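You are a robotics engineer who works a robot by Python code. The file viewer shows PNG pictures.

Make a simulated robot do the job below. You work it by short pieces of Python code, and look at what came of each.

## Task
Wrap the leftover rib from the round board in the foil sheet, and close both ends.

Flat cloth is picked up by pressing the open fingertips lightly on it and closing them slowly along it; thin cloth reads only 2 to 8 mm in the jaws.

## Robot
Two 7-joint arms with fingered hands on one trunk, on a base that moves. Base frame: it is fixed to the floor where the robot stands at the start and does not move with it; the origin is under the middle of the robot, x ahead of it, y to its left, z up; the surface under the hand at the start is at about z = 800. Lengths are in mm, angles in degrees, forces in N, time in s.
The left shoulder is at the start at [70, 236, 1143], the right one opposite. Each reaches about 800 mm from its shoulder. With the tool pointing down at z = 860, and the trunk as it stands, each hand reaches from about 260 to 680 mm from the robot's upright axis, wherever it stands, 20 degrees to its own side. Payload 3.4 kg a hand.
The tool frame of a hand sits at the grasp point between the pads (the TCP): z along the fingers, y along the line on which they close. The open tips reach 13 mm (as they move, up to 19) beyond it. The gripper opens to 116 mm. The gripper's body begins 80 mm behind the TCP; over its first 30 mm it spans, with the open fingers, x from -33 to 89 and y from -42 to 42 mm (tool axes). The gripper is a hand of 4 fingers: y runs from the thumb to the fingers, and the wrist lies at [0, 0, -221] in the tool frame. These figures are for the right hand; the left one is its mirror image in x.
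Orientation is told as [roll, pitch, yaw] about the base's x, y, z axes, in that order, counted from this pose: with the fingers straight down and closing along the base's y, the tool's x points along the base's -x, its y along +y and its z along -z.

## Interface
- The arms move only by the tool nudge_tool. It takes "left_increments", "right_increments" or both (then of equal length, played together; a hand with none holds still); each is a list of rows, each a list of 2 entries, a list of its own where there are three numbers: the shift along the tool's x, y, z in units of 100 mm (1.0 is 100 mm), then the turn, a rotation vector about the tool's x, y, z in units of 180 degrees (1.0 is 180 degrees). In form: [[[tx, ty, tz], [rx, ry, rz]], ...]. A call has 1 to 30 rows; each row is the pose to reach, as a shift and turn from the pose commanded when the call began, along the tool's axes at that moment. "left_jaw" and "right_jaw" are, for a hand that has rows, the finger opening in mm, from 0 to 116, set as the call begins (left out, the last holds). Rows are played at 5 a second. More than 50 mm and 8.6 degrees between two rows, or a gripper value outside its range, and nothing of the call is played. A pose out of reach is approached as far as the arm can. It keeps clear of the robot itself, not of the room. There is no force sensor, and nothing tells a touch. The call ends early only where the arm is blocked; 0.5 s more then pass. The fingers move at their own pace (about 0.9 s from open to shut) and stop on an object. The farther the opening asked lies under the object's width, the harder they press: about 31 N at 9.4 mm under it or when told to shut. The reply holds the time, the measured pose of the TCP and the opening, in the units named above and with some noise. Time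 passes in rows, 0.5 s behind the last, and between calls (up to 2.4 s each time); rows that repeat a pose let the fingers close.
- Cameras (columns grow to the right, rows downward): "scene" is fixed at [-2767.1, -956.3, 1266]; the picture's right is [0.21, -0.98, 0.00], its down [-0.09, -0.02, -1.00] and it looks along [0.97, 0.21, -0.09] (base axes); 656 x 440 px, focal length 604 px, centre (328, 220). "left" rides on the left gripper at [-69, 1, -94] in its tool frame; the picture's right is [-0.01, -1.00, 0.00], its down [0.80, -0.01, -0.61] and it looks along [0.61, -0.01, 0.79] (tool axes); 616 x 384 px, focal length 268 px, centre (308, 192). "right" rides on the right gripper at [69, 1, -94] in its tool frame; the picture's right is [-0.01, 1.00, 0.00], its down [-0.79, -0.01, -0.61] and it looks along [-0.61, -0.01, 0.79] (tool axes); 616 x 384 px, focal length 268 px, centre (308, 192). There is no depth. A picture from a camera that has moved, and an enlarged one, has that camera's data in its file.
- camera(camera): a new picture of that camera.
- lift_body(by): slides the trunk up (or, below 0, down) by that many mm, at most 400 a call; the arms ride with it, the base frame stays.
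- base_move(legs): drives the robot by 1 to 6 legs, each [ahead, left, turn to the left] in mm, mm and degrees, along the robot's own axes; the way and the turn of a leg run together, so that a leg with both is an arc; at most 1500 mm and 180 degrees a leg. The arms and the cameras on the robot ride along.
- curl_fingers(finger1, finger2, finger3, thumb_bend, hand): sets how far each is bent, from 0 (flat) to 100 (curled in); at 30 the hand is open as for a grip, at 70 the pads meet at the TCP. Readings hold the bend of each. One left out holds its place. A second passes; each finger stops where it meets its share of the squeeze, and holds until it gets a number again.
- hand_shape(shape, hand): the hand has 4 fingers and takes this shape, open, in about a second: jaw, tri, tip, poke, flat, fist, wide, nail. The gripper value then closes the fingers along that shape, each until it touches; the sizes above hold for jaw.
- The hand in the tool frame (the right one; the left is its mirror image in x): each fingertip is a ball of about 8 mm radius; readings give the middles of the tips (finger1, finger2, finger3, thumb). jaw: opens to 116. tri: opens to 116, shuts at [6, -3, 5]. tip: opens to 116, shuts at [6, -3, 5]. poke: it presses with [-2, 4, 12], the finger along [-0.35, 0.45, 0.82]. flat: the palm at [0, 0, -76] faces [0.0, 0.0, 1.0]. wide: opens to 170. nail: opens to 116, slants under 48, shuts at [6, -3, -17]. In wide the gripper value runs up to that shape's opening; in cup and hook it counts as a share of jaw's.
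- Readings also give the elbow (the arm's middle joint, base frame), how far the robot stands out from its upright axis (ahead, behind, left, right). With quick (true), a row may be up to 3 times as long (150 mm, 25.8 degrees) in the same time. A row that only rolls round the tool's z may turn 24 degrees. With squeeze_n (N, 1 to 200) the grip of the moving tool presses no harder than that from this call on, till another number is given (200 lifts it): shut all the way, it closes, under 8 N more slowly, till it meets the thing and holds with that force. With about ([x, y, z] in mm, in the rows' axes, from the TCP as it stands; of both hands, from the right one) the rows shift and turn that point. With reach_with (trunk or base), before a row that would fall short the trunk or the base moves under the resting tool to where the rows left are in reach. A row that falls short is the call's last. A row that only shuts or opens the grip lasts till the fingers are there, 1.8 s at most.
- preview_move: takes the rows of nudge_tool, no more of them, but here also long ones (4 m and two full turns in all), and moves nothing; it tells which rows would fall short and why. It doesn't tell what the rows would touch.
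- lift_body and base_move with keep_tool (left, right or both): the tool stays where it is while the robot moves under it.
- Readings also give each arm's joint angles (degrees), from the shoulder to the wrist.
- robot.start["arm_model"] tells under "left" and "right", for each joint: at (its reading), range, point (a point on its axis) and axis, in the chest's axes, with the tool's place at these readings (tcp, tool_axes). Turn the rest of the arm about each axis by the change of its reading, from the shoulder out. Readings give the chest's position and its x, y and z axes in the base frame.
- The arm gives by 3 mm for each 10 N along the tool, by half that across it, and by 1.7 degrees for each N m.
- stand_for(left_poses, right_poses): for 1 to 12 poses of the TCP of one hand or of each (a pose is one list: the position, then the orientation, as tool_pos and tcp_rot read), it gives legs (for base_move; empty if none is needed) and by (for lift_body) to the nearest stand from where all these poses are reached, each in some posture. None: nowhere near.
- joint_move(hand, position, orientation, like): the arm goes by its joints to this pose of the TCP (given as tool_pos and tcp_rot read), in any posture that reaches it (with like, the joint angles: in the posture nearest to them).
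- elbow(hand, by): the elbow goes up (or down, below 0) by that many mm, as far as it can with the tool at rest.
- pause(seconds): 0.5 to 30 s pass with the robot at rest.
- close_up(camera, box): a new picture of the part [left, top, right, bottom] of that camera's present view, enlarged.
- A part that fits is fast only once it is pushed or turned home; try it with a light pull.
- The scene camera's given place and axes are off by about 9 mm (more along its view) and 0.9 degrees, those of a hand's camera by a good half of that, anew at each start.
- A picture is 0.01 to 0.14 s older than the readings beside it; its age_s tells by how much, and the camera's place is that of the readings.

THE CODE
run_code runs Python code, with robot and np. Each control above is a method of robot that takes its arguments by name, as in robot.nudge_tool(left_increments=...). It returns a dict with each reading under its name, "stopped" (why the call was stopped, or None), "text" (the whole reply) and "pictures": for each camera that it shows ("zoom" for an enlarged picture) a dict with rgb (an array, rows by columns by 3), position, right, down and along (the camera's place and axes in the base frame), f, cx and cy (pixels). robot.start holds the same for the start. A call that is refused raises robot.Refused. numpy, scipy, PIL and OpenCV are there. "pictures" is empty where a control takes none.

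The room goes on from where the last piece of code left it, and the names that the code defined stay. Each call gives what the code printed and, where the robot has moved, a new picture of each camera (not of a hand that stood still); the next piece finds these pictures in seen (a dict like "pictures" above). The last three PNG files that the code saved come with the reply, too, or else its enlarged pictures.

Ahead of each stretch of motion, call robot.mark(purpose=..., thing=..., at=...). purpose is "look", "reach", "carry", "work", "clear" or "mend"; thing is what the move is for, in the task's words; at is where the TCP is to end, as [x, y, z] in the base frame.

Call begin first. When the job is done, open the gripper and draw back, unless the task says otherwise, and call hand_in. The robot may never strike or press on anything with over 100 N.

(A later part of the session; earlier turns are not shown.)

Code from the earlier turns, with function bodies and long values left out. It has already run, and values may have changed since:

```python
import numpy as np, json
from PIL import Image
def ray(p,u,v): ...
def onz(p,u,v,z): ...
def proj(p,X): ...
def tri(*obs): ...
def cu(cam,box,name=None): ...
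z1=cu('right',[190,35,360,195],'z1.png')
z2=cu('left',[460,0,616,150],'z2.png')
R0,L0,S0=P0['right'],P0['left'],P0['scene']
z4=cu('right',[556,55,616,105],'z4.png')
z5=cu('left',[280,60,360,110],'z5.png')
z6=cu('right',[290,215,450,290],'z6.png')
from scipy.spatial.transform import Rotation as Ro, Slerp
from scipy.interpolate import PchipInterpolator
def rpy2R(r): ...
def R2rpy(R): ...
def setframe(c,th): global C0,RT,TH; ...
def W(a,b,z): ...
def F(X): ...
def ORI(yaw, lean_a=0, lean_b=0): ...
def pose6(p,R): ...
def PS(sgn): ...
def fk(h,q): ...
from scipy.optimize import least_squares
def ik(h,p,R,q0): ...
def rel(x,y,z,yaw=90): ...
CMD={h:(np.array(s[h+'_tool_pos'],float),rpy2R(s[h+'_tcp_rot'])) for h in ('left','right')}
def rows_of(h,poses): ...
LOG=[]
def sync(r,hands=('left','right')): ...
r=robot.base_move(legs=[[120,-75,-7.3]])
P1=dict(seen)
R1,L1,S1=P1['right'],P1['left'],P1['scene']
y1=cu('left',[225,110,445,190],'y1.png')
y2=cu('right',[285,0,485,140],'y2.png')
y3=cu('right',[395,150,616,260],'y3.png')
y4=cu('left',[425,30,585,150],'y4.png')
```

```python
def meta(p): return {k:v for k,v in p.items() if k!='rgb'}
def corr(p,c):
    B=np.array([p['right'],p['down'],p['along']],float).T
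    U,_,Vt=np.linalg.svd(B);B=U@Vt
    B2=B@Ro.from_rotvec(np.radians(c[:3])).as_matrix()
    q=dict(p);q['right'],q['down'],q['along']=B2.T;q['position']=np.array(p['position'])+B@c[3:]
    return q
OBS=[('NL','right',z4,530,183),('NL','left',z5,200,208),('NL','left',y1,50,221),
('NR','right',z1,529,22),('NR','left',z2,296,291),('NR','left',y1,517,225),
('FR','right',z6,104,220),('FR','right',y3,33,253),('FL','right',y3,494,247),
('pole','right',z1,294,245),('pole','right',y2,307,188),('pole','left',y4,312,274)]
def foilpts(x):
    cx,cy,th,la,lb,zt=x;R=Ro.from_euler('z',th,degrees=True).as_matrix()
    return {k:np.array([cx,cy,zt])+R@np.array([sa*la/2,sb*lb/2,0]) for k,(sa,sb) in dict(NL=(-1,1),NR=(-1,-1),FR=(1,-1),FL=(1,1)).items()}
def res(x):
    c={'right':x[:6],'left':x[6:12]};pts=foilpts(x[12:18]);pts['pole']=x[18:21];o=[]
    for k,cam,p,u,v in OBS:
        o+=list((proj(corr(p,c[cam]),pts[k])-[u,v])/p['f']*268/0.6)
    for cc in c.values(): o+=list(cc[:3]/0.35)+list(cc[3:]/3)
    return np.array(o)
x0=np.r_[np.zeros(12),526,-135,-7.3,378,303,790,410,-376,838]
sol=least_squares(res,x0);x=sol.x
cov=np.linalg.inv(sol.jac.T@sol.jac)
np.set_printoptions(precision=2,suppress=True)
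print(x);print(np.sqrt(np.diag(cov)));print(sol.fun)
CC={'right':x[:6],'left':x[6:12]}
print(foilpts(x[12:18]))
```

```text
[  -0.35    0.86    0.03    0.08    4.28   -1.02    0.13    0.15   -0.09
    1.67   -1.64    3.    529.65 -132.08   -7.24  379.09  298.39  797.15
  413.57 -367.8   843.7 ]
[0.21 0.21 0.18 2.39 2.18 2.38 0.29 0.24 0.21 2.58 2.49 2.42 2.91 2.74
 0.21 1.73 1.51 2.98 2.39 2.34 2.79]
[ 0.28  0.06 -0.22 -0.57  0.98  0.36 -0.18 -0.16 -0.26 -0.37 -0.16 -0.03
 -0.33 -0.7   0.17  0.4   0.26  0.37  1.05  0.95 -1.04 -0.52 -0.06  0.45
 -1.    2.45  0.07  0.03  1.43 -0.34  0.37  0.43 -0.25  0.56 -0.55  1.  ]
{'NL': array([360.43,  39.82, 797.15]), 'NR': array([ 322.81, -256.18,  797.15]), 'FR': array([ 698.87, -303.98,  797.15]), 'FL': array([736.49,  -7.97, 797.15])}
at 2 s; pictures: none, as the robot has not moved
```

```python
np.set_printoptions(precision=1,suppress=True)
setframe((529.6,-132.1),-7.24); ZT=797.
cR=lambda p:corr(p,CC['right']); cL=lambda p:corr(p,CC['left'])
for z in (828,):
    print([onz(cR(y2),u,v,z) for u,v in [(98,205),(495,145),(180,130),(190,261),(400,100),(410,221)]])
    print([onz(cR(z1),u,v,z) for u,v in [(145,232),(441,232),(230,183),(230,285),(360,181),(360,279)]])
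    print([onz(cL(y4),u,v,z) for u,v in [(126,272),(488,225)]])
print('board far',onz(cR(y2),250,365,809),onz(cR(z1),310,351,809),onz(cL(y4),350,36,809))
print('box',tri((cR(R0),300/2,378/2),(cR(R1),266,149)), onz(cR(R1),250,0,885),onz(cR(R1),266,149,885))
def chest(r): return np.array(r['chest position'],float),np.array(r['chest axes'],float).T
cp,cRm=chest(r)
pg=np.array([412,-369,945.]);Rg=rpy2R([0,0,89])
q0=np.array(r['right_joint angles'])
for seed in ([50,65,-55,130,-100,95,65],[65,65,-70,135,-100,95,65],[69,79,-67,138,-90,94,59]):
    q1,e=ik('right',cRm.T@(pg-cp),cRm.T@Rg,np.array(seed,float));print(q1,e)
    for t in np.linspace(0,1,6):
        p,R,pts=fk('right',q0+(q1-q0)*t);print('  ',cp+cRm@p,R2rpy(cRm@R),cp+cRm@pts[3])
```

```text
[array([ 413.5, -445. ,  828. ]), array([ 412.1, -292.8,  828. ]), array([ 391.3, -411.3,  828. ]), array([ 440.2, -410.1,  828. ]), array([ 392.1, -330.6,  828. ]), array([ 436.1, -321.4,  828. ])]
[array([ 412.9, -445.8,  828. ]), array([ 413.6, -294.8,  828. ]), array([ 387.5, -398.9,  828. ]), array([ 443.8, -407.2,  828. ]), array([ 386.7, -335.7,  828. ]), array([ 440.6, -337. ,  828. ])]
[array([ 417.7, -293.1,  828. ]), array([ 420.9, -449.6,  828. ])]
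board far [ 499.8 -382.1  809. ] [ 501.2 -369.7  809. ] [ 502.1 -374.9  809. ]
box (array([ 455.1, -496.8,  895.7]), [5.3637620178152865, 5.363762017815277]) [ 340.5 -481.2  885. ] [ 466.1 -497.4  885. ]
[ 55.6  72.4 -49.  136.9 -91.  102.6  54.3] 0.0007005663507664088
   [ 400.7 -447.6 1037.6] [ 0.1 -0.  -7.3] [ 123.7 -575.4 1254.4]
   [ 393.9 -452.9 1013.8] [2.2 0.1 7.6] [ 119.1 -588.7 1215.2]
   [ 392.9 -444.   989.8] [ 3.7 -0.7 25. ] [ 127.1 -597.  1176.9]
   [ 396.8 -424.4  969.2] [ 3.9 -1.9 44.6] [ 146.7 -599.9 1143.1]
   [ 403.8 -398.   954.1] [ 2.3 -2.2 66.1] [ 175.9 -597.4 1117. ]
   [ 412. -369.  945.] [-0.  0. 89.] [ 211.8 -589.4 1100.9]
[ 69.6  75.  -63.7 136.9 -88.8  98.2  54.3] 0.0008983205304253873
   [ 400.7 -447.6 1037.6] [ 0.1 -0.  -7.3] [ 123.7 -575.4 1254.4]
   [ 393.8 -454.  1014. ] [ 2.7 -0.5  6.7] [ 115.1 -588.  1216.2]
   [ 393.4 -443.8  989.9] [ 4.5 -1.8 23.8] [ 121.8 -596.2 1179.3]
   [ 398.1 -422.   969.3] [ 4.5 -3.4 43.6] [ 142.  -599.8 1148.8]
   [ 405.  -394.9  954.4] [ 2.4 -3.4 65.7] [ 172.8 -598.6 1128.9]
   [ 412. -369.  945.] [-0.  0. 89.] [ 209.5 -592.5 1122.3]
[ 71.5  75.2 -65.7 136.9 -88.5  97.7  54.2] 0.0003247781982786142
   [ 400.7 -447.6 1037.6] [ 0.1 -0.  -7.3] [ 123.7 -575.4 1254.4]
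   [ 393.8 -454.1 1014. ] [ 2.8 -0.5  6.6] [ 114.6 -587.9 1216.2]
   [ 393.5 -443.6  989.8] [ 4.7 -2.  23.7] [ 121.1 -596.1 1179.4]
   [ 398.3 -421.5  969.3] [ 4.6 -3.6 43.5] [ 141.5 -599.8 1149.2]
   [ 405.2 -394.3  954.4] [ 2.4 -3.5 65.6] [ 172.5 -598.7 1130.1]
   [ 412. -369.  945.] [-0. -0. 89.] [ 209.2 -592.8 1124.8]
at 2 s; pictures: none, as the robot has not moved
```

```python
def brief(r,hands=('left','right')):
    print('t',r['time'],'stopped',r['stopped'])
    for h in hands:
        p=np.array(r[h+'_tool_pos'])
        print(h,'base',p,'foil',F(p),'rot',r[h+'_tcp_rot'],'w',r[h+'_grip_width'],'err',p-CMD[h][0],'\n   bend',r[h+'_bend'],'tips',r[h+'_fingertips'],'\n   q',r[h+'_joint angles'],'elbow',r[h+'_elbow'])
    extra=[l for l in r['text'].split('\n') if ':' not in l or l.split(':')[0] not in r]
    if extra: print(extra)
robot.mark(purpose='reach',thing='leftover rib on the round board',at=[414,-369,835])
r=robot.joint_move(hand='right',position=[414,-369,940],orientation=[0,0,89.5],like=[58,72,-52,137,-91,102,54])
CMD['right']=(np.array([414,-369,940.]),rpy2R([0,0,89.5]))
brief(r);LOG.append(r)
```

```text
t 4.8 stopped None
left base [ 522.4  -93.8 1123.2] foil [ -12.    37.1 1123.2] rot [0.1, 0.0, -7.6] w 116.2 err [-0.2  0.2  0.1] 
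   bend [30.0, 30.0, 30.0, 30.0] tips [[-19.5, 65.9, 4.7], [18.9, 66.3, 5.3], [18.8, -66.0, 5.1], [-18.6, -66.6, 4.8]] 
   q [101.5, 19.5, -67.3, 93.6, -76.4, 115.3, -10.7] elbow [477.7, 178.1, 1209.8]
right base [ 415.4 -368.5  939.6] foil [ -83.5 -248.9  939.6] rot [0.2, 0.0, 89.3] w 115.8 err [ 1.4  0.5 -0.4] 
   bend [30.0, 30.0, 30.0, 30.0] tips [[18.5, 66.2, 4.9], [-18.7, 66.4, 4.6], [-18.8, -66.0, 4.4], [19.2, -66.3, 4.6]] 
   q [54.8, 72.2, -49.6, 136.8, -92.2, 102.0, 53.9] elbow [210.6, -591.2, 1098.3]
at 5 s; pictures: scene, right
```

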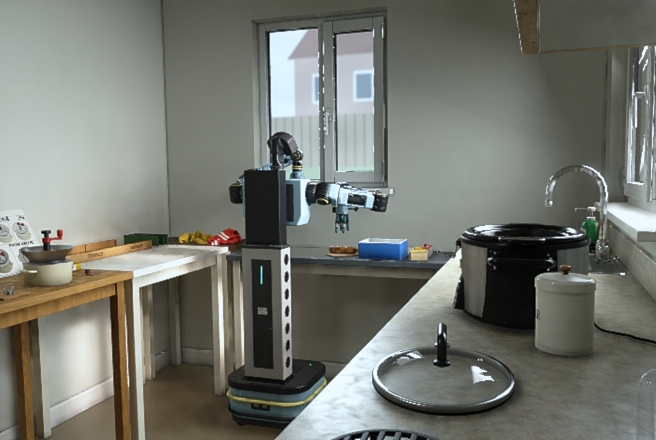

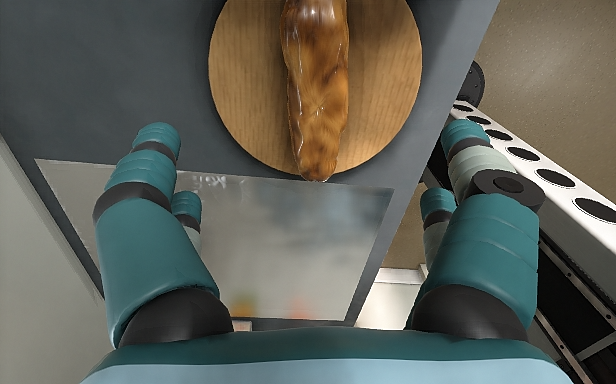

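```python
P2=dict(seen);R2=P2['right']
w1=cu('right',[300,160,420,335],'w1.png')
w2=cu('right',[0,130,130,320],'w2.png')
w3=cu('right',[200,0,430,200],'w3.png')
```

```text
at 5 s; pictures: w1.png, w2.png, w3.png
```

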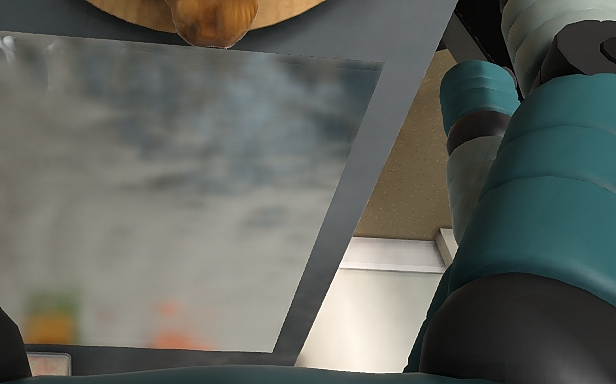

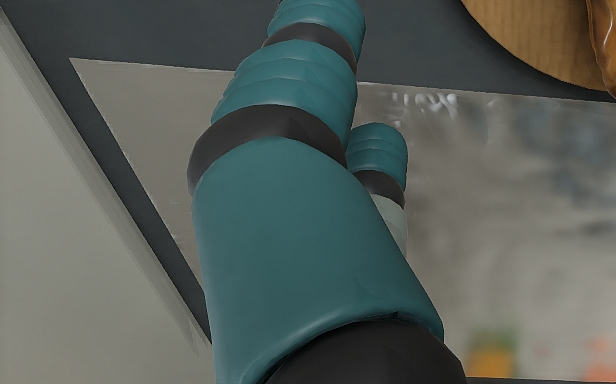

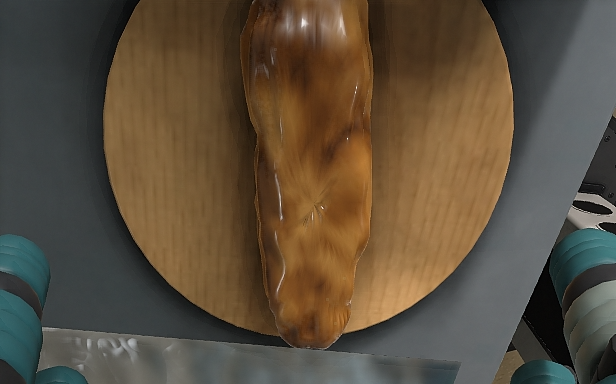

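```python
OBS+=[('NR','right',w1,384,62),('NL','right',w1,273,352),('FR','right',w2,69,58),('pole','right',w3,316,207)]
sol=least_squares(res,x0);x=sol.x
cov=np.linalg.inv(sol.jac.T@sol.jac)
np.set_printoptions(precision=2,suppress=True)
print(x);print(np.sqrt(np.diag(cov)));print(sol.fun)
CC={'right':x[:6],'left':x[6:12]}
np.set_printoptions(precision=1,suppress=True)
setframe(x[12:14],x[14]);ZT=x[17]
print([onz(cR(w3),u,v,830) for u,v in [(241,50),(372,50),(256,190),(372,190),(268,300),(355,300),(312,349)]])
print('table back edge',F(onz(cR(w2),0,5,ZT)),F(onz(cR(w2),211,345,ZT)),'front',F(onz(cR(w1),458,0,ZT)),F(onz(cR(w1),296,364,ZT)))
print('board',onz(cR(w3),104,140,809),onz(cR(w3),514,120,809),onz(cR(y2),250,365,809))
```

```text
[  -0.2     1.      0.13   -4.37    0.23   -4.51   -0.16    0.33    0.02
    3.94    1.69    5.89  522.44 -135.56   -7.22  377.26  298.08  798.73
  406.46 -370.92  845.36]
[0.14 0.15 0.15 0.74 1.55 1.88 0.26 0.23 0.19 2.16 2.19 2.1  0.87 1.03
 0.18 1.34 1.27 2.64 0.41 0.44 2.61]
[ 0.24  0.04 -0.37 -0.26  1.29  0.31 -0.06  0.15 -0.68 -0.51  0.27 -0.6
 -0.06 -0.1   0.13  0.59  0.47 -0.12  1.22  0.82 -1.25 -0.92  0.09  1.1
  0.76  0.39 -0.63 -0.2   0.03 -0.44 -0.66  0.03 -0.58  2.86  0.38 -1.46
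  0.08 -1.5  -0.46  0.95  0.07  1.31  0.56  1.96]
[array([ 432., -421.,  830.]), array([ 386.6, -420.4,  830. ]), array([ 429.6, -372.7,  830. ]), array([ 382.7, -371.9,  830. ]), array([ 427. , -321.8,  830. ]), array([ 386.5, -320.9,  830. ]), array([ 406.3, -293.4,  830. ])]
table back edge [ 206.1 -175.6  798.7] [208.6 117.2 798.7] front [-211.8 -188.8  798.7] [-212.8  167.9  798.7]
board [ 493.1 -387.6  809. ] [ 322.6 -392.6  809. ] [ 493.3 -384.6  809. ]
at 5 s; pictures: none, as the robot has not moved
```

```python
def spline(h,wps,ts,n,ease=0.5):
    p0,R0_=CMD[h]
    P=np.array([p0]+[np.array(w[0],float) for w in wps])
    V=np.array([np.zeros(3)]+[Ro.from_matrix(R0_.T@w[1]).as_rotvec() for w in wps])
    fp,fv=PchipInterpolator(ts,P),PchipInterpolator(ts,V)
    u=np.arange(1,n+1)/n; u=(1-ease)*u+ease*(3*u**2-2*u**3); u=u*ts[-1]
    return [(fp(t),R0_@Ro.from_rotvec(fv(t)).as_matrix()) for t in u]
def plan(step=30,astep=6.5,ease=0.5,n=None,**hw):
    k=len(next(iter(hw.values())));cost=np.full(k,1e-3)
    for h,wps in hw.items():
        prev=CMD[h]
        for i,w in enumerate(wps):
            cost[i]=max(cost[i],np.linalg.norm(np.array(w[0])-prev[0])/step,np.degrees(Ro.from_matrix(prev[1].T@w[1]).magnitude())/astep);prev=w
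    ts=np.r_[0,np.cumsum(cost)]
    n=n or max(1,int(np.ceil(ts[-1])))
    while True:
        out={h:spline(h,w,ts,n,ease) for h,w in hw.items()};ok=True
        for h,ps in out.items():
            prev=CMD[h]
            for w in ps:
                if np.linalg.norm(w[0]-prev[0])>49 or np.degrees(Ro.from_matrix(prev[1].T@w[1]).magnitude())>8.5: ok=False
                prev=w
        if ok: return out
        n+=1
def play(pl,jaw=None,**kw):
    a={h+'_increments':rows_of(h,ps) for h,ps in pl.items()}
    if jaw is not None:
        for h in pl:
            j=jaw.get(h) if isinstance(jaw,dict) else jaw
            if j is not None: a[h+'_jaw']=float(j)
    r=robot.nudge_tool(**a,**kw);LOG.append(r)
    for h,ps in pl.items(): CMD[h]=(np.array(ps[-1][0],float),ps[-1][1])
    if r['stopped']: 
        print('STOPPED',r['stopped']);brief(r,tuple(pl));sync(r,tuple(pl))
    return r
def prev(pl): return robot.preview_move(**{h+'_increments':rows_of(h,ps) for h,ps in pl.items()})['text']
def hold(hands,n=1): return {h:[CMD[h]]*n for h in hands}
Rg=rpy2R([0,0,91])
r=play(plan(right=[([406.5,-370,900],Rg),([406.5,-370,836],Rg)],step=24),jaw=80)
brief(r,('right',));G1=r['pictures']
print(r['pictures'].keys())
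if not r['stopped']:
    r=play(hold(['right']),jaw=0,squeeze_n=14)
    brief(r,('right',))
```

```text
t 6.3 stopped None
right base [ 405.8 -370.5  835.5] foil [ -86.2 -247.7  835.5] rot [-0.1, -0.2, 90.8] w 79.9 err [-0.7 -0.5 -0.5] 
   bend [43.0, 43.0, 43.0, 42.0] tips [[18.8, 47.8, 4.2], [-18.7, 48.1, 4.7], [-18.1, -47.9, 5.9], [19.1, -47.5, 4.9]] 
   q [41.5, 74.0, -59.0, 135.7, -110.1, 87.2, 50.3] elbow [192.3, -587.5, 1080.7]
dict_keys([])
t 8.8 stopped None
right base [ 406.6 -370.2  835.8] foil [ -85.4 -247.3  835.8] rot [-0.1, -0.2, 90.8] w 39.5 err [ 0.1 -0.2 -0.2] 
   bend [57.0, 57.0, 58.0, 56.0] tips [[18.7, 27.3, 4.5], [-19.4, 26.0, 3.3], [-19.0, -24.7, 4.1], [18.8, -25.8, 3.8]] 
   q [41.5, 73.9, -59.0, 135.5, -110.2, 87.1, 50.3] elbow [194.6, -587.4, 1081.1]
at 9 s; pictures: scene, right
```

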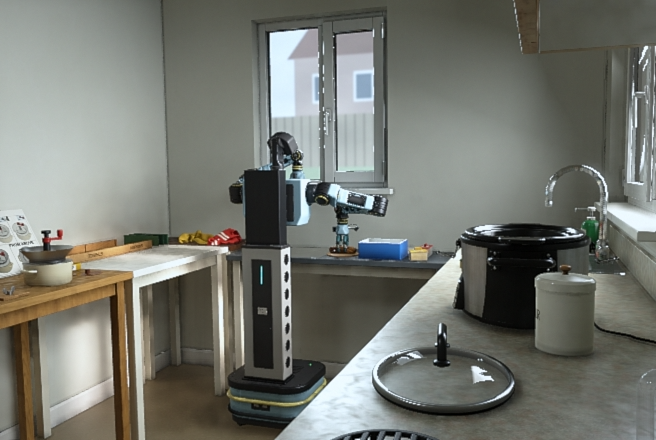

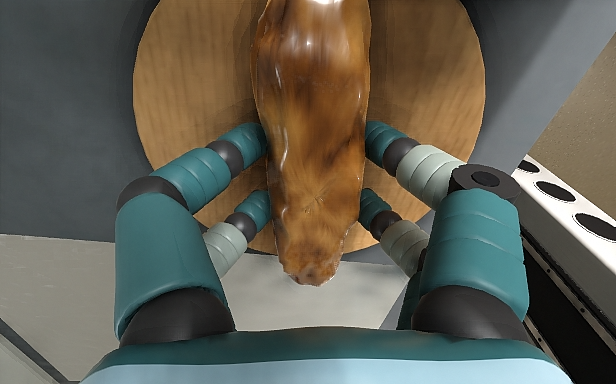

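```python
P3=dict(seen)
v1=cu('right',[220,110,410,300],'v1.png')
v2=cu('scene',[315,225,375,265],'v2.png')
v3=cu('scene',[360,170,420,210],'v3.png')
Y90=ORI(90)
pl=plan(right=[([408,-366,868],Rg),(W(-45,-130,880),ORI(94)),(W(0,0,852),Y90),(W(0,0,832),Y90)],
        left=[(W(-30,75,1115),ORI(12)),(W(-80,150,1050),ORI(48)),(W(-140,150,950),ORI(83)),(W(-150,135,925),Y90)],step=32)
print(len(pl['right']),prev(pl))
```

```text
14 left hand would fall short: row 12, 13, 14 (row 12: joint 4 at its end (1 is at the shoulder); short by 12.0 mm and 3.0 degrees; the last pose is in reach with the trunk moved by -100.0 mm; with reach_with the robot looks for a place from which the rows are in reach)
left fingertips at the last pose, as now bent (base frame): [[326.0, 44.0, 920.0], [321.0, 6.0, 920.0], [452.0, -10.0, 920.0], [457.0, 28.0, 920.0]]
right fingertips at the last pose, as now bent (base frame): [[493.0, -151.0, 828.0], [498.0, -113.0, 828.0], [550.0, -120.0, 828.0], [546.0, -158.0, 828.0]]
at 9 s; pictures: scene, v1.png, v2.png, v3.png
```

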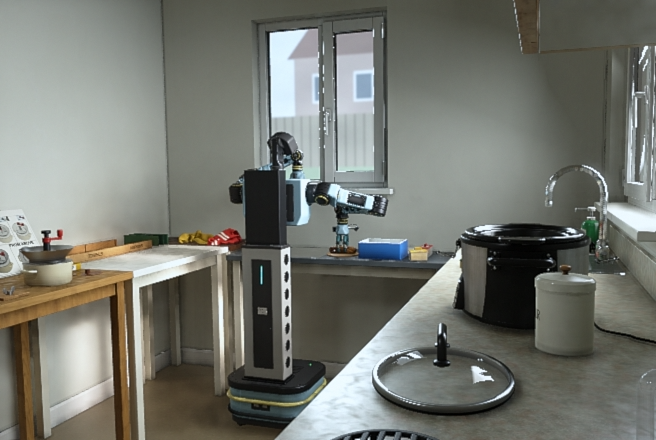

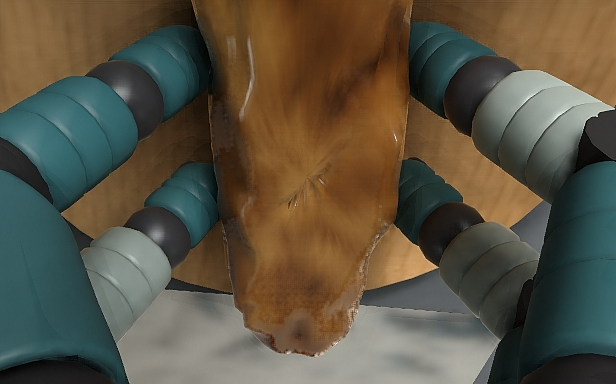

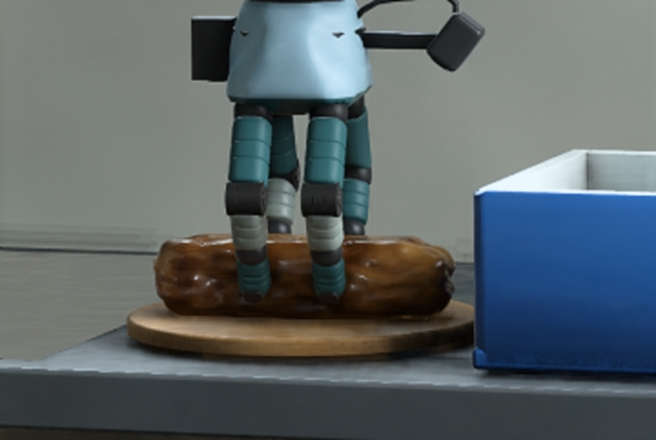

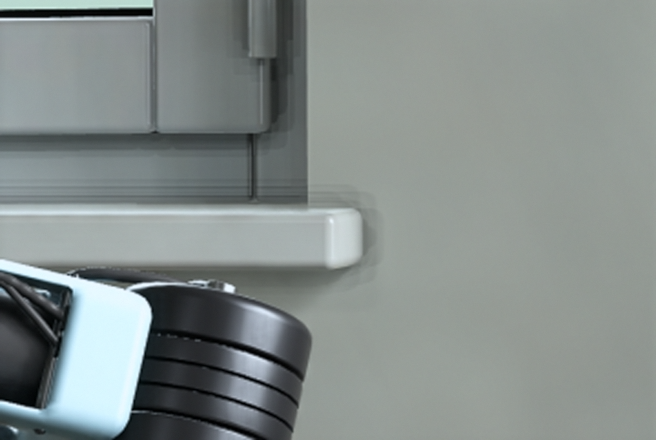

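```python
OBS+=[('pole','right',v1,310,186)]
sol=least_squares(res,x0);x=sol.x
cov=np.linalg.inv(sol.jac.T@sol.jac)
np.set_printoptions(precision=2,suppress=True)
print(x);print(np.sqrt(np.diag(cov)));print(sol.fun)
np.set_printoptions(precision=1,suppress=True)
pl=plan(right=[([408,-366,868],Rg),(W(-45,-130,880),ORI(94)),(W(0,0,856),Y90),(W(0,0,836),Y90)],
        left=[(W(-25,70,1110),ORI(12)),(W(-70,130,1030),ORI(48)),(W(-120,125,930),ORI(83)),(W(-135,110,900),Y90)],step=32)
print(len(pl['right']),prev(pl))
```

```text
[  -0.34    1.02    0.11   -4.45   -0.41   -4.35   -0.14    0.36    0.09
    4.76    2.33    5.84  521.86 -136.37   -7.21  375.95  297.22  799.86
  406.1  -371.21  847.68]
[0.12 0.13 0.15 0.58 1.53 1.87 0.26 0.23 0.19 2.11 2.18 2.09 0.84 0.92
 0.18 1.23 1.11 2.55 0.39 0.43 2.41]
[ 0.42  0.2  -0.19 -0.31  1.28  0.45 -0.29  0.15 -0.83 -0.96 -0.02 -0.81
 -0.36 -0.54  0.19  0.18  0.55 -0.48  0.39  1.51 -0.48 -0.9   0.36  1.66
  1.16  0.68 -0.63 -0.49 -0.42 -0.22  0.56  1.45 -0.62 -1.   -0.98  2.92
  0.3  -1.48 -0.14 -1.45 -0.39  1.04  0.25  1.59  0.78  1.95]
14 every row is in reach
left fingertips at the last pose, as now bent (base frame): [[338.0, 17.0, 895.0], [333.0, -20.0, 895.0], [464.0, -37.0, 895.0], [469.0, 1.0, 895.0]]
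right fingertips at the last pose, as now bent (base frame): [[493.0, -151.0, 832.0], [498.0, -113.0, 832.0], [550.0, -120.0, 832.0], [546.0, -158.0, 832.0]]
at 9 s; pictures: scene
```

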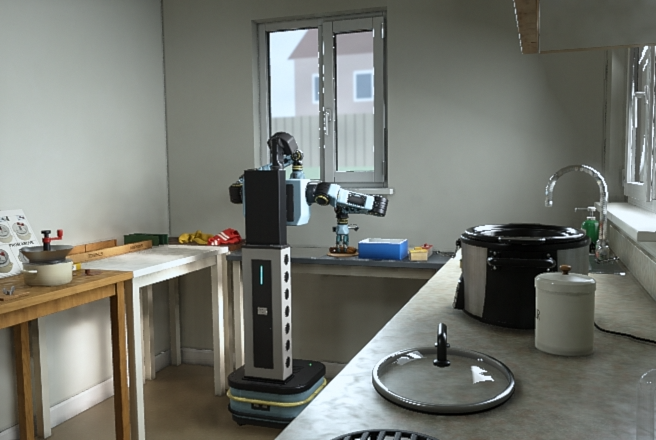

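```python
CC={'right':x[:6],'left':x[6:12]};setframe(x[12:14],x[14]);ZT=800.
Y90=ORI(90)
robot.mark(purpose='carry',thing='leftover rib onto the middle of the foil sheet',at=W(0,0,826).tolist())
pl=plan(right=[([408,-366,868],Rg),(W(-45,-130,880),ORI(94)),(W(0,0,852),Y90),(W(0,0,826),Y90)],
        left=[(W(-25,70,1110),ORI(12)),(W(-70,130,1030),ORI(48)),(W(-120,125,930),ORI(83)),(W(-135,110,900),Y90)],step=30,ease=0.7)
r=play(pl,jaw={'left':56});brief(r)
```

```text
t 12.4 stopped None
left base [401.5  -9.  899.6] foil [-135.4  111.3  899.6] rot [-0.4, -0.1, 82.7] w 55.6 err [-0.2  1.3 -0.4] 
   bend [51.0, 51.0, 51.0, 51.0] tips [[-18.6, 36.5, 4.9], [19.3, 36.1, 4.9], [18.6, -36.0, 5.3], [-19.2, -36.0, 5.6]] 
   q [98.7, 44.9, -102.7, 142.1, -91.7, 81.3, 96.8] elbow [445.5, 288.1, 1172.7]
right base [ 522.6 -133.3  829.3] foil [  0.3   3.1 829.3] rot [0.1, 0.6, 83.0] w 39.4 err [0.7 3.1 3.3] 
   bend [57.0, 58.0, 58.0, 56.0] tips [[18.7, 27.3, 4.5], [-19.0, 26.6, 4.4], [-19.0, -24.7, 4.1], [19.1, -25.9, 3.4]] 
   q [63.4, 16.2, -77.8, 96.2, -115.2, 96.9, 75.3] elbow [387.6, -402.6, 1028.7]
at 12 s; pictures: scene, right, left
```

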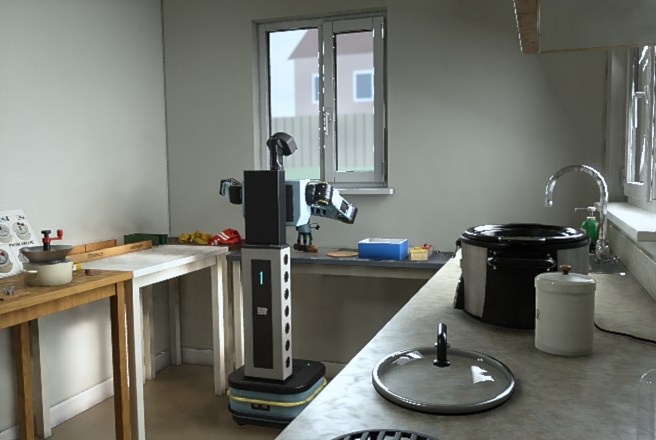

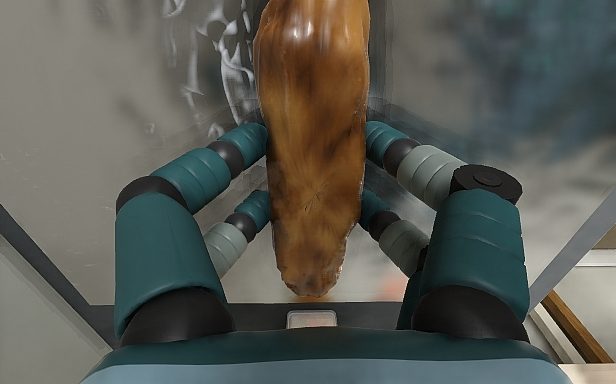

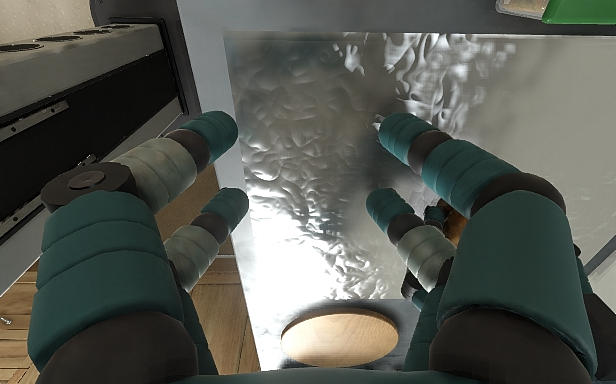

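```python
P4=dict(seen)
robot.mark(purpose='reach',thing='near edge of the foil sheet',at=W(-146,-75,813).tolist())
pl=plan(right=[(W(0,0,870),Y90),(W(-70,-45,878),Y90),(W(-146,-75,828),Y90)],
        left=[(W(-138,104,888),Y90),(W(-143,90,865),Y90),(W(-146,75,828),Y90)],step=30,ease=0.7)
pl['right']=[(W(0,1,829),Y90)]*2+pl['right'];pl['left']=[CMD['left']]*2+pl['left']
print(prev(pl))
r=play(pl,jaw=60);brief(r)
```

```text
every row is in reach
left fingertips at the last pose, as now bent (base frame): [[352.0, -21.0, 823.0], [347.0, -58.0, 823.0], [419.0, -67.0, 823.0], [423.0, -30.0, 823.0]]
right fingertips at the last pose, as now bent (base frame): [[338.0, -208.0, 824.0], [344.0, -170.0, 824.0], [395.0, -177.0, 824.0], [391.0, -215.0, 825.0]]
t 15.8 stopped None
left base [384.4 -44.8 827.7] foil [-147.9   73.6  827.7] rot [-0.2, 0.0, 82.6] w 59.2 err [-2.  -1.2 -0.3] 
   bend [50.0, 50.0, 50.0, 50.0] tips [[-18.5, 37.3, 4.3], [19.1, 36.8, 5.3], [19.8, -37.8, 4.8], [-19.4, -37.6, 5.7]] 
   q [88.9, 33.0, -110.2, 136.0, -106.3, 76.5, 105.2] elbow [466.5, 237.5, 1128.7]
right base [ 367.  -193.3  827.2] foil [-146.5  -75.9  827.2] rot [0.2, -0.1, 83.1] w 59.8 err [-0.6 -0.8 -0.8] 
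   bend [49.0, 49.0, 49.0, 49.0] tips [[19.7, 38.1, 4.2], [-18.4, 37.9, 4.3], [-18.8, -37.6, 4.0], [19.6, -39.4, 5.4]] 
   q [58.2, 38.2, -84.8, 136.3, -117.9, 97.2, 94.6] elbow [326.6, -493.7, 1023.9]
at 16 s; pictures: scene, right, left
```

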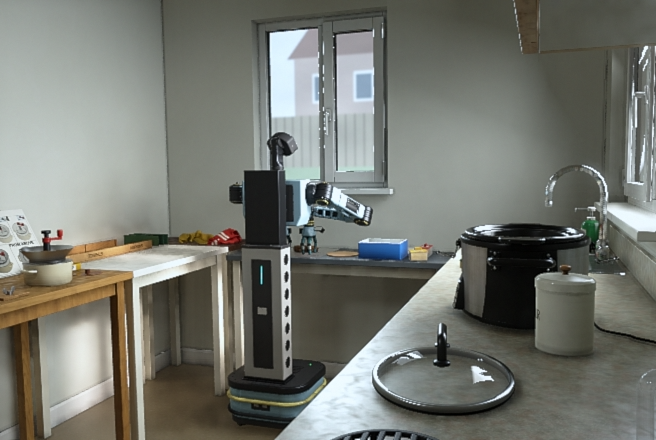

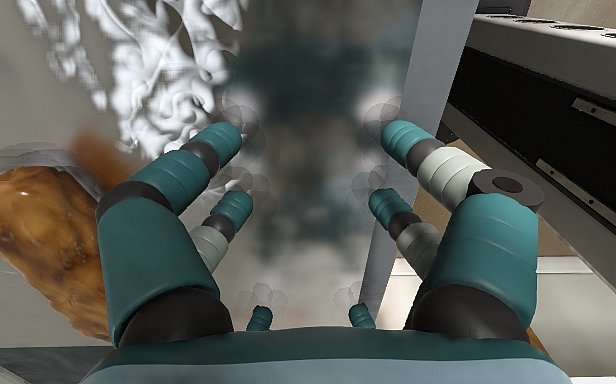

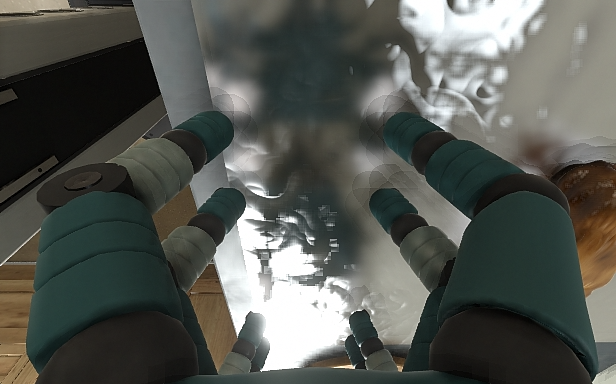

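```python
P5=dict(seen);R5,L5=P5['right'],P5['left']
print([F(onz(cR(R5),u,v,801)) for u,v in [(422,0),(400,110),(373,235),(360,295)]])
print([F(onz(cL(L5),u,v,801)) for u,v in [(191,0),(210,100),(229,180),(245,270)]])
print('table edge',[F(onz(cR(R5),u,v,800)) for u,v in [(480,0),(380,310)]],[F(onz(cL(L5),u,v,800)) for u,v in [(133,0),(236,330)]])
from PIL import ImageDraw
def overlay(p,pts,name,sc=2,lines=()):
    im=Image.fromarray(p['rgb']).resize((p['rgb'].shape[1]*sc,p['rgb'].shape[0]*sc),Image.LANCZOS);d=ImageDraw.Draw(im)
    for X in pts:
        u,v=(proj(p,X))*sc;d.ellipse([u-3,v-3,u+3,v+3],outline=(255,0,0),width=2)
    for Ln in lines:
        uv=proj(p,np.array(Ln))*sc;d.line([tuple(a) for a in uv],fill=(255,255,0),width=1)
    im.save(name)
def tips(r,h): return np.array(r[h+'_tool_pos'])+np.array(r[h+'_fingertips'])@rpy2R(r[h+'_tcp_rot']).T
T=np.r_[tips(r,'left'),tips(r,'right')]
print(np.array([F(t) for t in T]))
edge=[[W(-188,b,801) for b in np.linspace(-140,140,10)]]
overlay(cR(R5),T,'a.png',lines=edge);overlay(cL(L5),T,'b.png',lines=edge)
```

```text
[array([-186.4, -143.9,  801. ]), array([-187.3, -101.1,  801. ]), array([-187.7,  -14.7,  801. ]), array([-188. ,   58.4,  801. ])]
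[array([-181.8,  133.5,  801. ]), array([-182.6,   98.2,  801. ]), array([-181.6,   56. ,  801. ]), array([-183.5,  -21.3,  801. ])]
table edge [array([-209.2, -144. ,  800. ]), array([-209.8,   85.2,  800. ])] [array([-202.7,  133.3,  800. ]), array([-204. , -111.3,  800. ])]
[[-185.1   92.2  823.3]
 [-184.7   54.6  822.3]
 [-110.1   53.7  823. ]
 [-110.2   92.9  822.1]
 [-184.5  -95.8  823.1]
 [-184.5  -57.7  823.1]
 [-109.   -56.9  823.1]
 [-107.   -95.3  821.6]]
at 16 s; pictures: a.png, b.png
```

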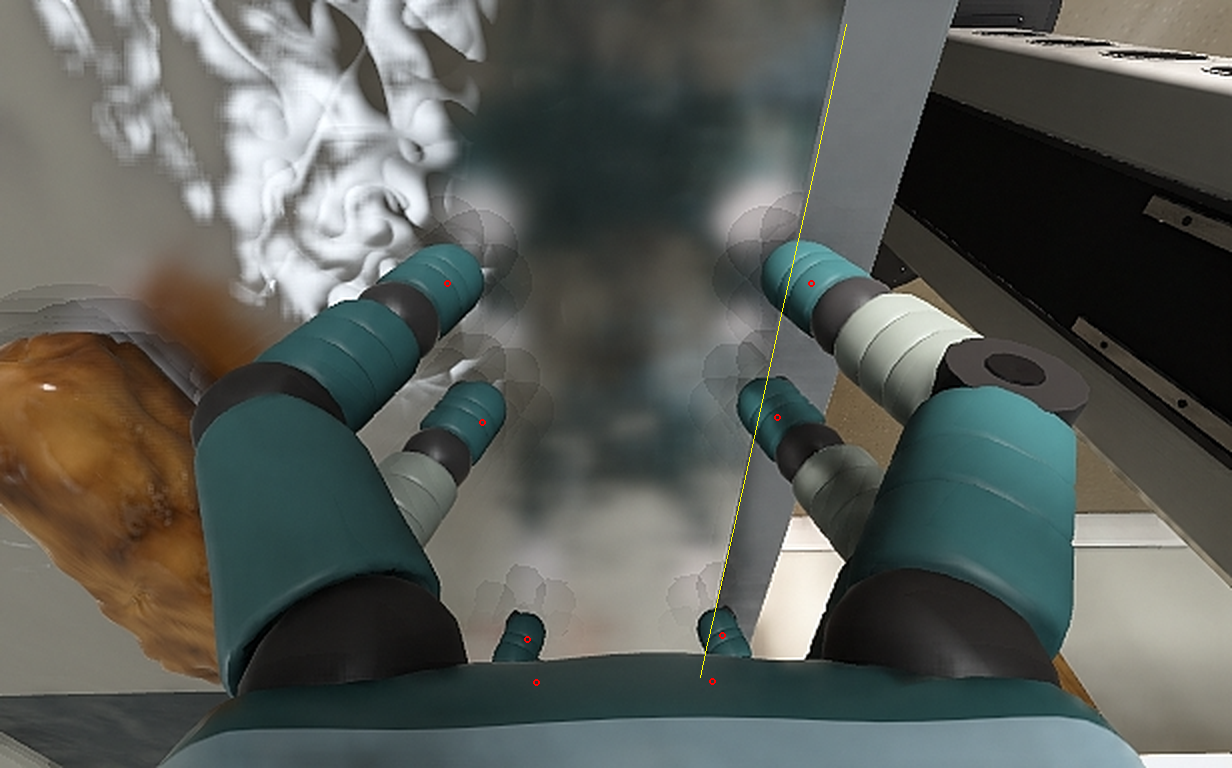

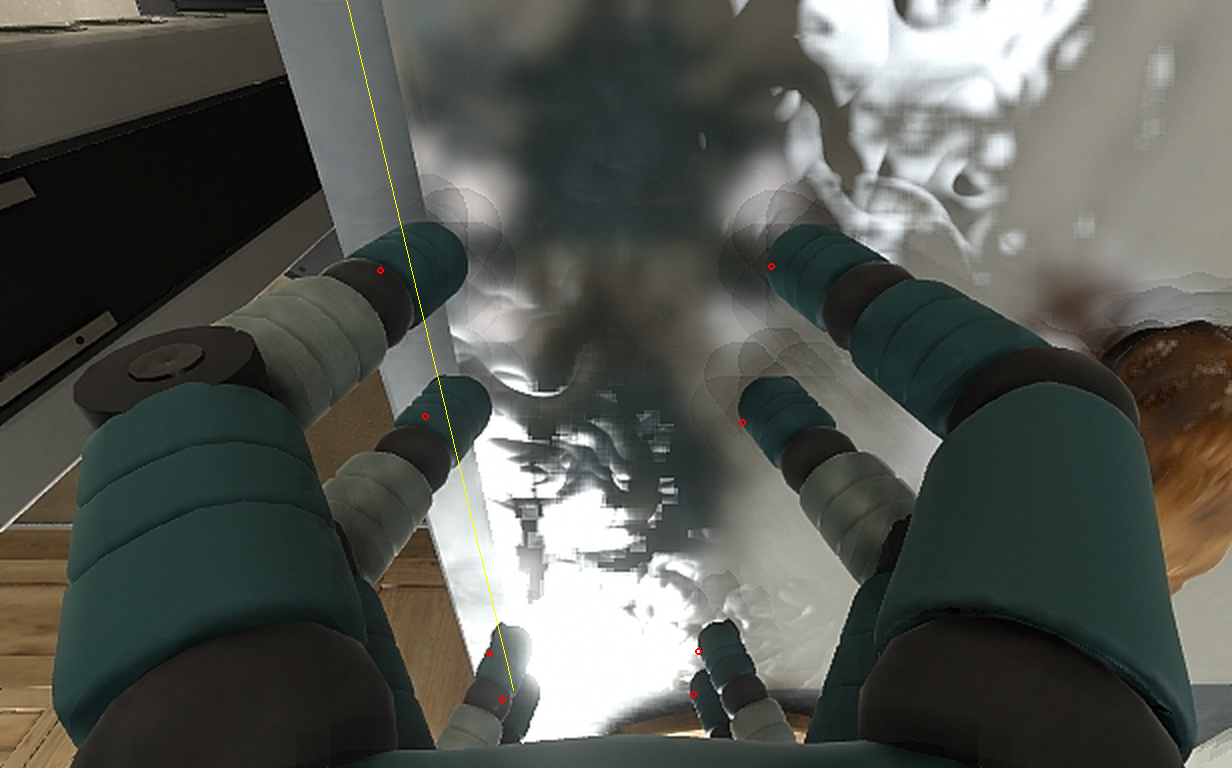

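```python
KN=[('right',R5,T[4],803,282),('right',R5,T[7],444,284),('right',R5,T[5],771,411),('right',R5,T[6],474,415),('right',R5,T[1],718,627),('right',R5,T[2],526,631),
    ('left',L5,T[0],427,263),('left',L5,T[3],808,265),('left',L5,T[1],458,410),('left',L5,T[2],772,410),('left',L5,T[5],511,643),('left',L5,T[6],718,642)]
def res2(x):
    c={'right':x[:6],'left':x[6:12]};o=list(res(x)*0.7)
    for cam,p,X,u,v in KN: o+=list((proj(corr(p,c[cam]),X)-[u/2,v/2])/2.0)
    return np.array(o)
sol=least_squares(res2,x);x=sol.x
np.set_printoptions(precision=2,suppress=True);print(x);print(sol.fun);np.set_printoptions(precision=1,suppress=True)
CC={'right':x[:6],'left':x[6:12]}
print([F(onz(cR(R5),u,v,801)) for u,v in [(422,0),(400,110),(373,235),(360,295)]])
print([F(onz(cL(L5),u,v,801)) for u,v in [(191,0),(210,100),(229,180),(245,270)]])
r=play(plan(right=[(W(-145,-75,814),Y90)],left=[(W(-144.5,75,814),Y90)],n=3));brief(r)
```

```text
[  -0.32    1.      0.08   -3.58    0.86   -6.96   -0.17    1.02    0.25
   -4.28    3.97    3.35  522.28 -134.51   -7.2   378.16  299.53  800.81
  405.33 -370.85  849.27]
[ 1.04 -0.1   0.5  -0.32  1.25  0.19 -0.42 -0.29 -1.27 -0.63  0.56 -1.03
 -0.38 -0.36 -0.45  0.33  0.37 -0.08  0.03  0.46 -1.17 -1.08  0.5   1.39
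  0.07  0.63 -0.87 -0.15 -0.05 -0.01  0.27  1.9  -0.79 -0.75 -0.63  2.
  0.17 -0.84  0.2  -1.62 -0.35  2.05  0.51 -1.    0.93  0.78  0.15 -0.56
  0.77 -1.    0.11  0.38  1.82  0.56  0.17  0.55  0.17  0.45 -0.45  0.39
 -0.46 -1.12  0.5  -0.21 -0.39  0.87 -0.09  0.72 -0.3   0.09]
[array([-188.2, -144.5,  801. ]), array([-189.1, -100.7,  801. ]), array([-189.5,  -12.4,  801. ]), array([-189.9,   62.3,  801. ])]
[array([-190.4,  133.3,  801. ]), array([-191. ,   97.2,  801. ]), array([-189.8,   54.1,  801. ]), array([-191.4,  -24.9,  801. ])]
t 16.9 stopped None
left base [387.2 -43.9 813.6] foil [-145.2   74.8  813.6] rot [-0.2, 0.0, 82.6] w 59.2 err [-0.7 -0.1 -0.4] 
   bend [50.0, 50.0, 50.0, 50.0] tips [[-18.5, 37.3, 4.3], [19.1, 36.8, 5.3], [19.8, -37.8, 4.8], [-19.4, -37.6, 5.7]] 
   q [87.3, 32.7, -111.8, 134.7, -108.7, 75.5, 105.0] elbow [465.5, 234.7, 1123.4]
right base [ 368.4 -193.7  812.9] foil [-145.1  -76.1  812.9] rot [0.1, -0.1, 83.1] w 60.3 err [-0.2 -1.1 -1.1] 
   bend [49.0, 49.0, 49.0, 49.0] tips [[19.7, 38.1, 4.2], [-18.4, 37.9, 4.3], [-18.8, -37.6, 4.0], [18.8, -37.7, 3.9]] 
   q [57.1, 38.1, -86.4, 134.9, -120.3, 95.8, 93.8] elbow [322.7, -494.2, 1019.9]
at 17 s; pictures: scene, right, left
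```

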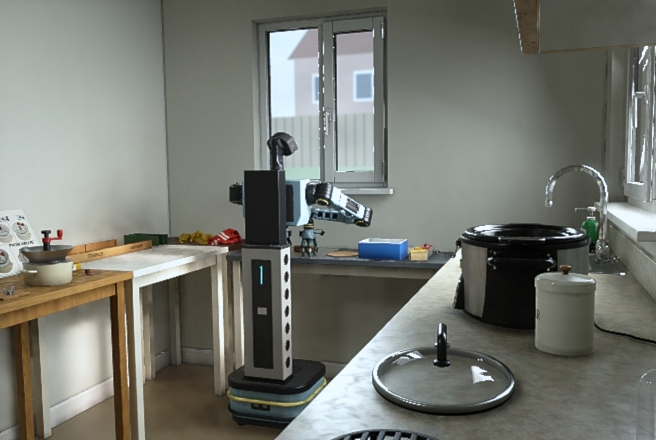

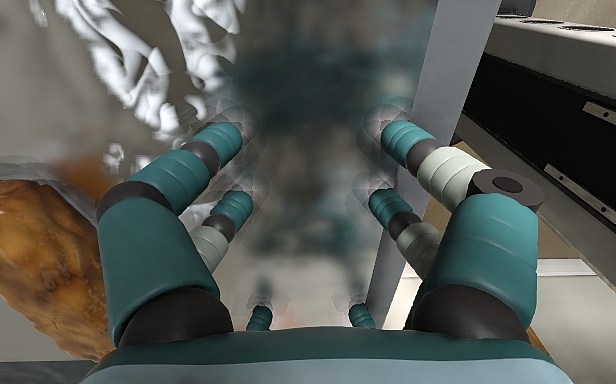

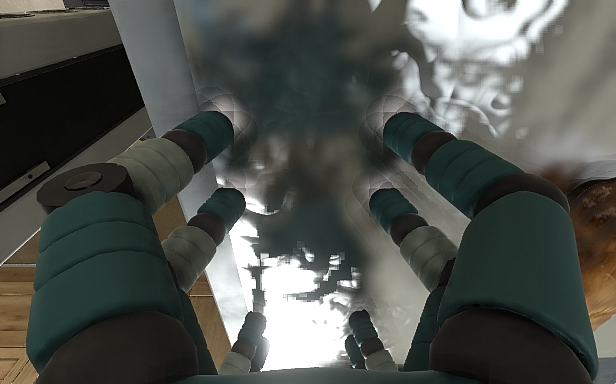

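```python
r=play(plan(right=[(W(-145,-75,811.5),Y90)],left=[(W(-144.5,75,811),Y90)],n=1));brief(r)
```

```text
t 18.5 stopped None
left base [386.7 -45.1 813.2] foil [-145.5   73.6  813.2] rot [0.0, -0.1, 82.9] w 59.2 err [-1.2 -1.3  2.2] 
   bend [50.0, 50.0, 50.0, 50.0] tips [[-18.5, 37.3, 4.3], [19.1, 36.8, 5.3], [19.8, -37.8, 4.8], [-19.4, -37.6, 5.7]] 
   q [87.1, 32.6, -111.8, 134.3, -108.5, 75.4, 104.9] elbow [468.9, 237.8, 1121.2]
right base [ 368.5 -193.2  813. ] foil [-145.   -75.6  813. ] rot [-0.2, 0.0, 82.9] w 60.5 err [-0.1 -0.6  1.5] 
   bend [49.0, 49.0, 49.0, 50.0] tips [[19.5, 38.1, 5.3], [-18.4, 37.9, 4.3], [-18.8, -37.6, 4.0], [18.9, -38.4, 5.1]] 
   q [57.2, 37.9, -86.5, 134.9, -120.6, 96.0, 94.1] elbow [325.6, -494.7, 1019.1]
at 19 s; pictures: scene
```

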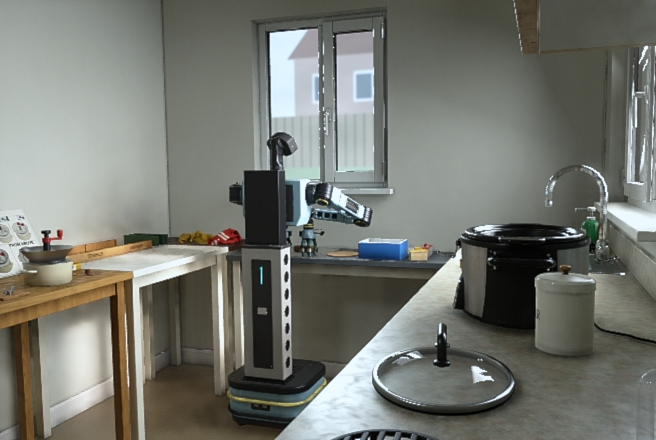

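```python
def snap(*cams):
    return {c:robot.camera(camera=c)['pictures'][c] for c in cams}
for j in (50,40,30):
    r=play(hold(['left','right']),jaw=j,squeeze_n=25)
    print(j,[ (r[h+'_grip_width'],r[h+'_tool_pos'][2]) for h in ('left','right')])
brief(r)
Q=snap('right','left')
for c in Q: overlay(Q[c],[],c+'.png')
```

```text
50 [(28.2, 813.2), (20.0, 811.7)]
40 [(15.5, 812.8), (26.0, 810.6)]
30 [(32.4, 812.7), (29.7, 812.9)]
t 22.8 stopped None
left base [385.2 -45.2 812.7] foil [-147.    73.3  812.7] rot [-0.1, -0.2, 83.0] w 32.4 err [-2.7 -1.4  1.7] 
   bend [59.0, 59.0, 60.0, 59.0] tips [[-18.7, 23.9, 3.7], [18.9, 24.3, 4.3], [19.4, -22.6, 3.6], [-19.2, -23.1, 4.3]] 
   q [87.9, 32.3, -112.6, 134.3, -108.5, 74.7, 105.5] elbow [468.8, 233.0, 1123.4]
right base [ 367.7 -194.5  812.9] foil [-145.6  -77.   812.9] rot [-0.1, 0.1, 82.9] w 29.7 err [-0.9 -1.9  1.4] 
   bend [61.0, 61.0, 60.0, 60.0] tips [[19.7, 22.3, 4.2], [-18.7, 22.0, 4.5], [-19.1, -22.2, 4.0], [18.9, -22.8, 5.1]] 
   q [57.0, 37.9, -86.5, 134.7, -120.7, 95.9, 94.1] elbow [326.9, -493.5, 1015.7]
at 23 s; pictures: scene, right, left, right.png, left.png
```

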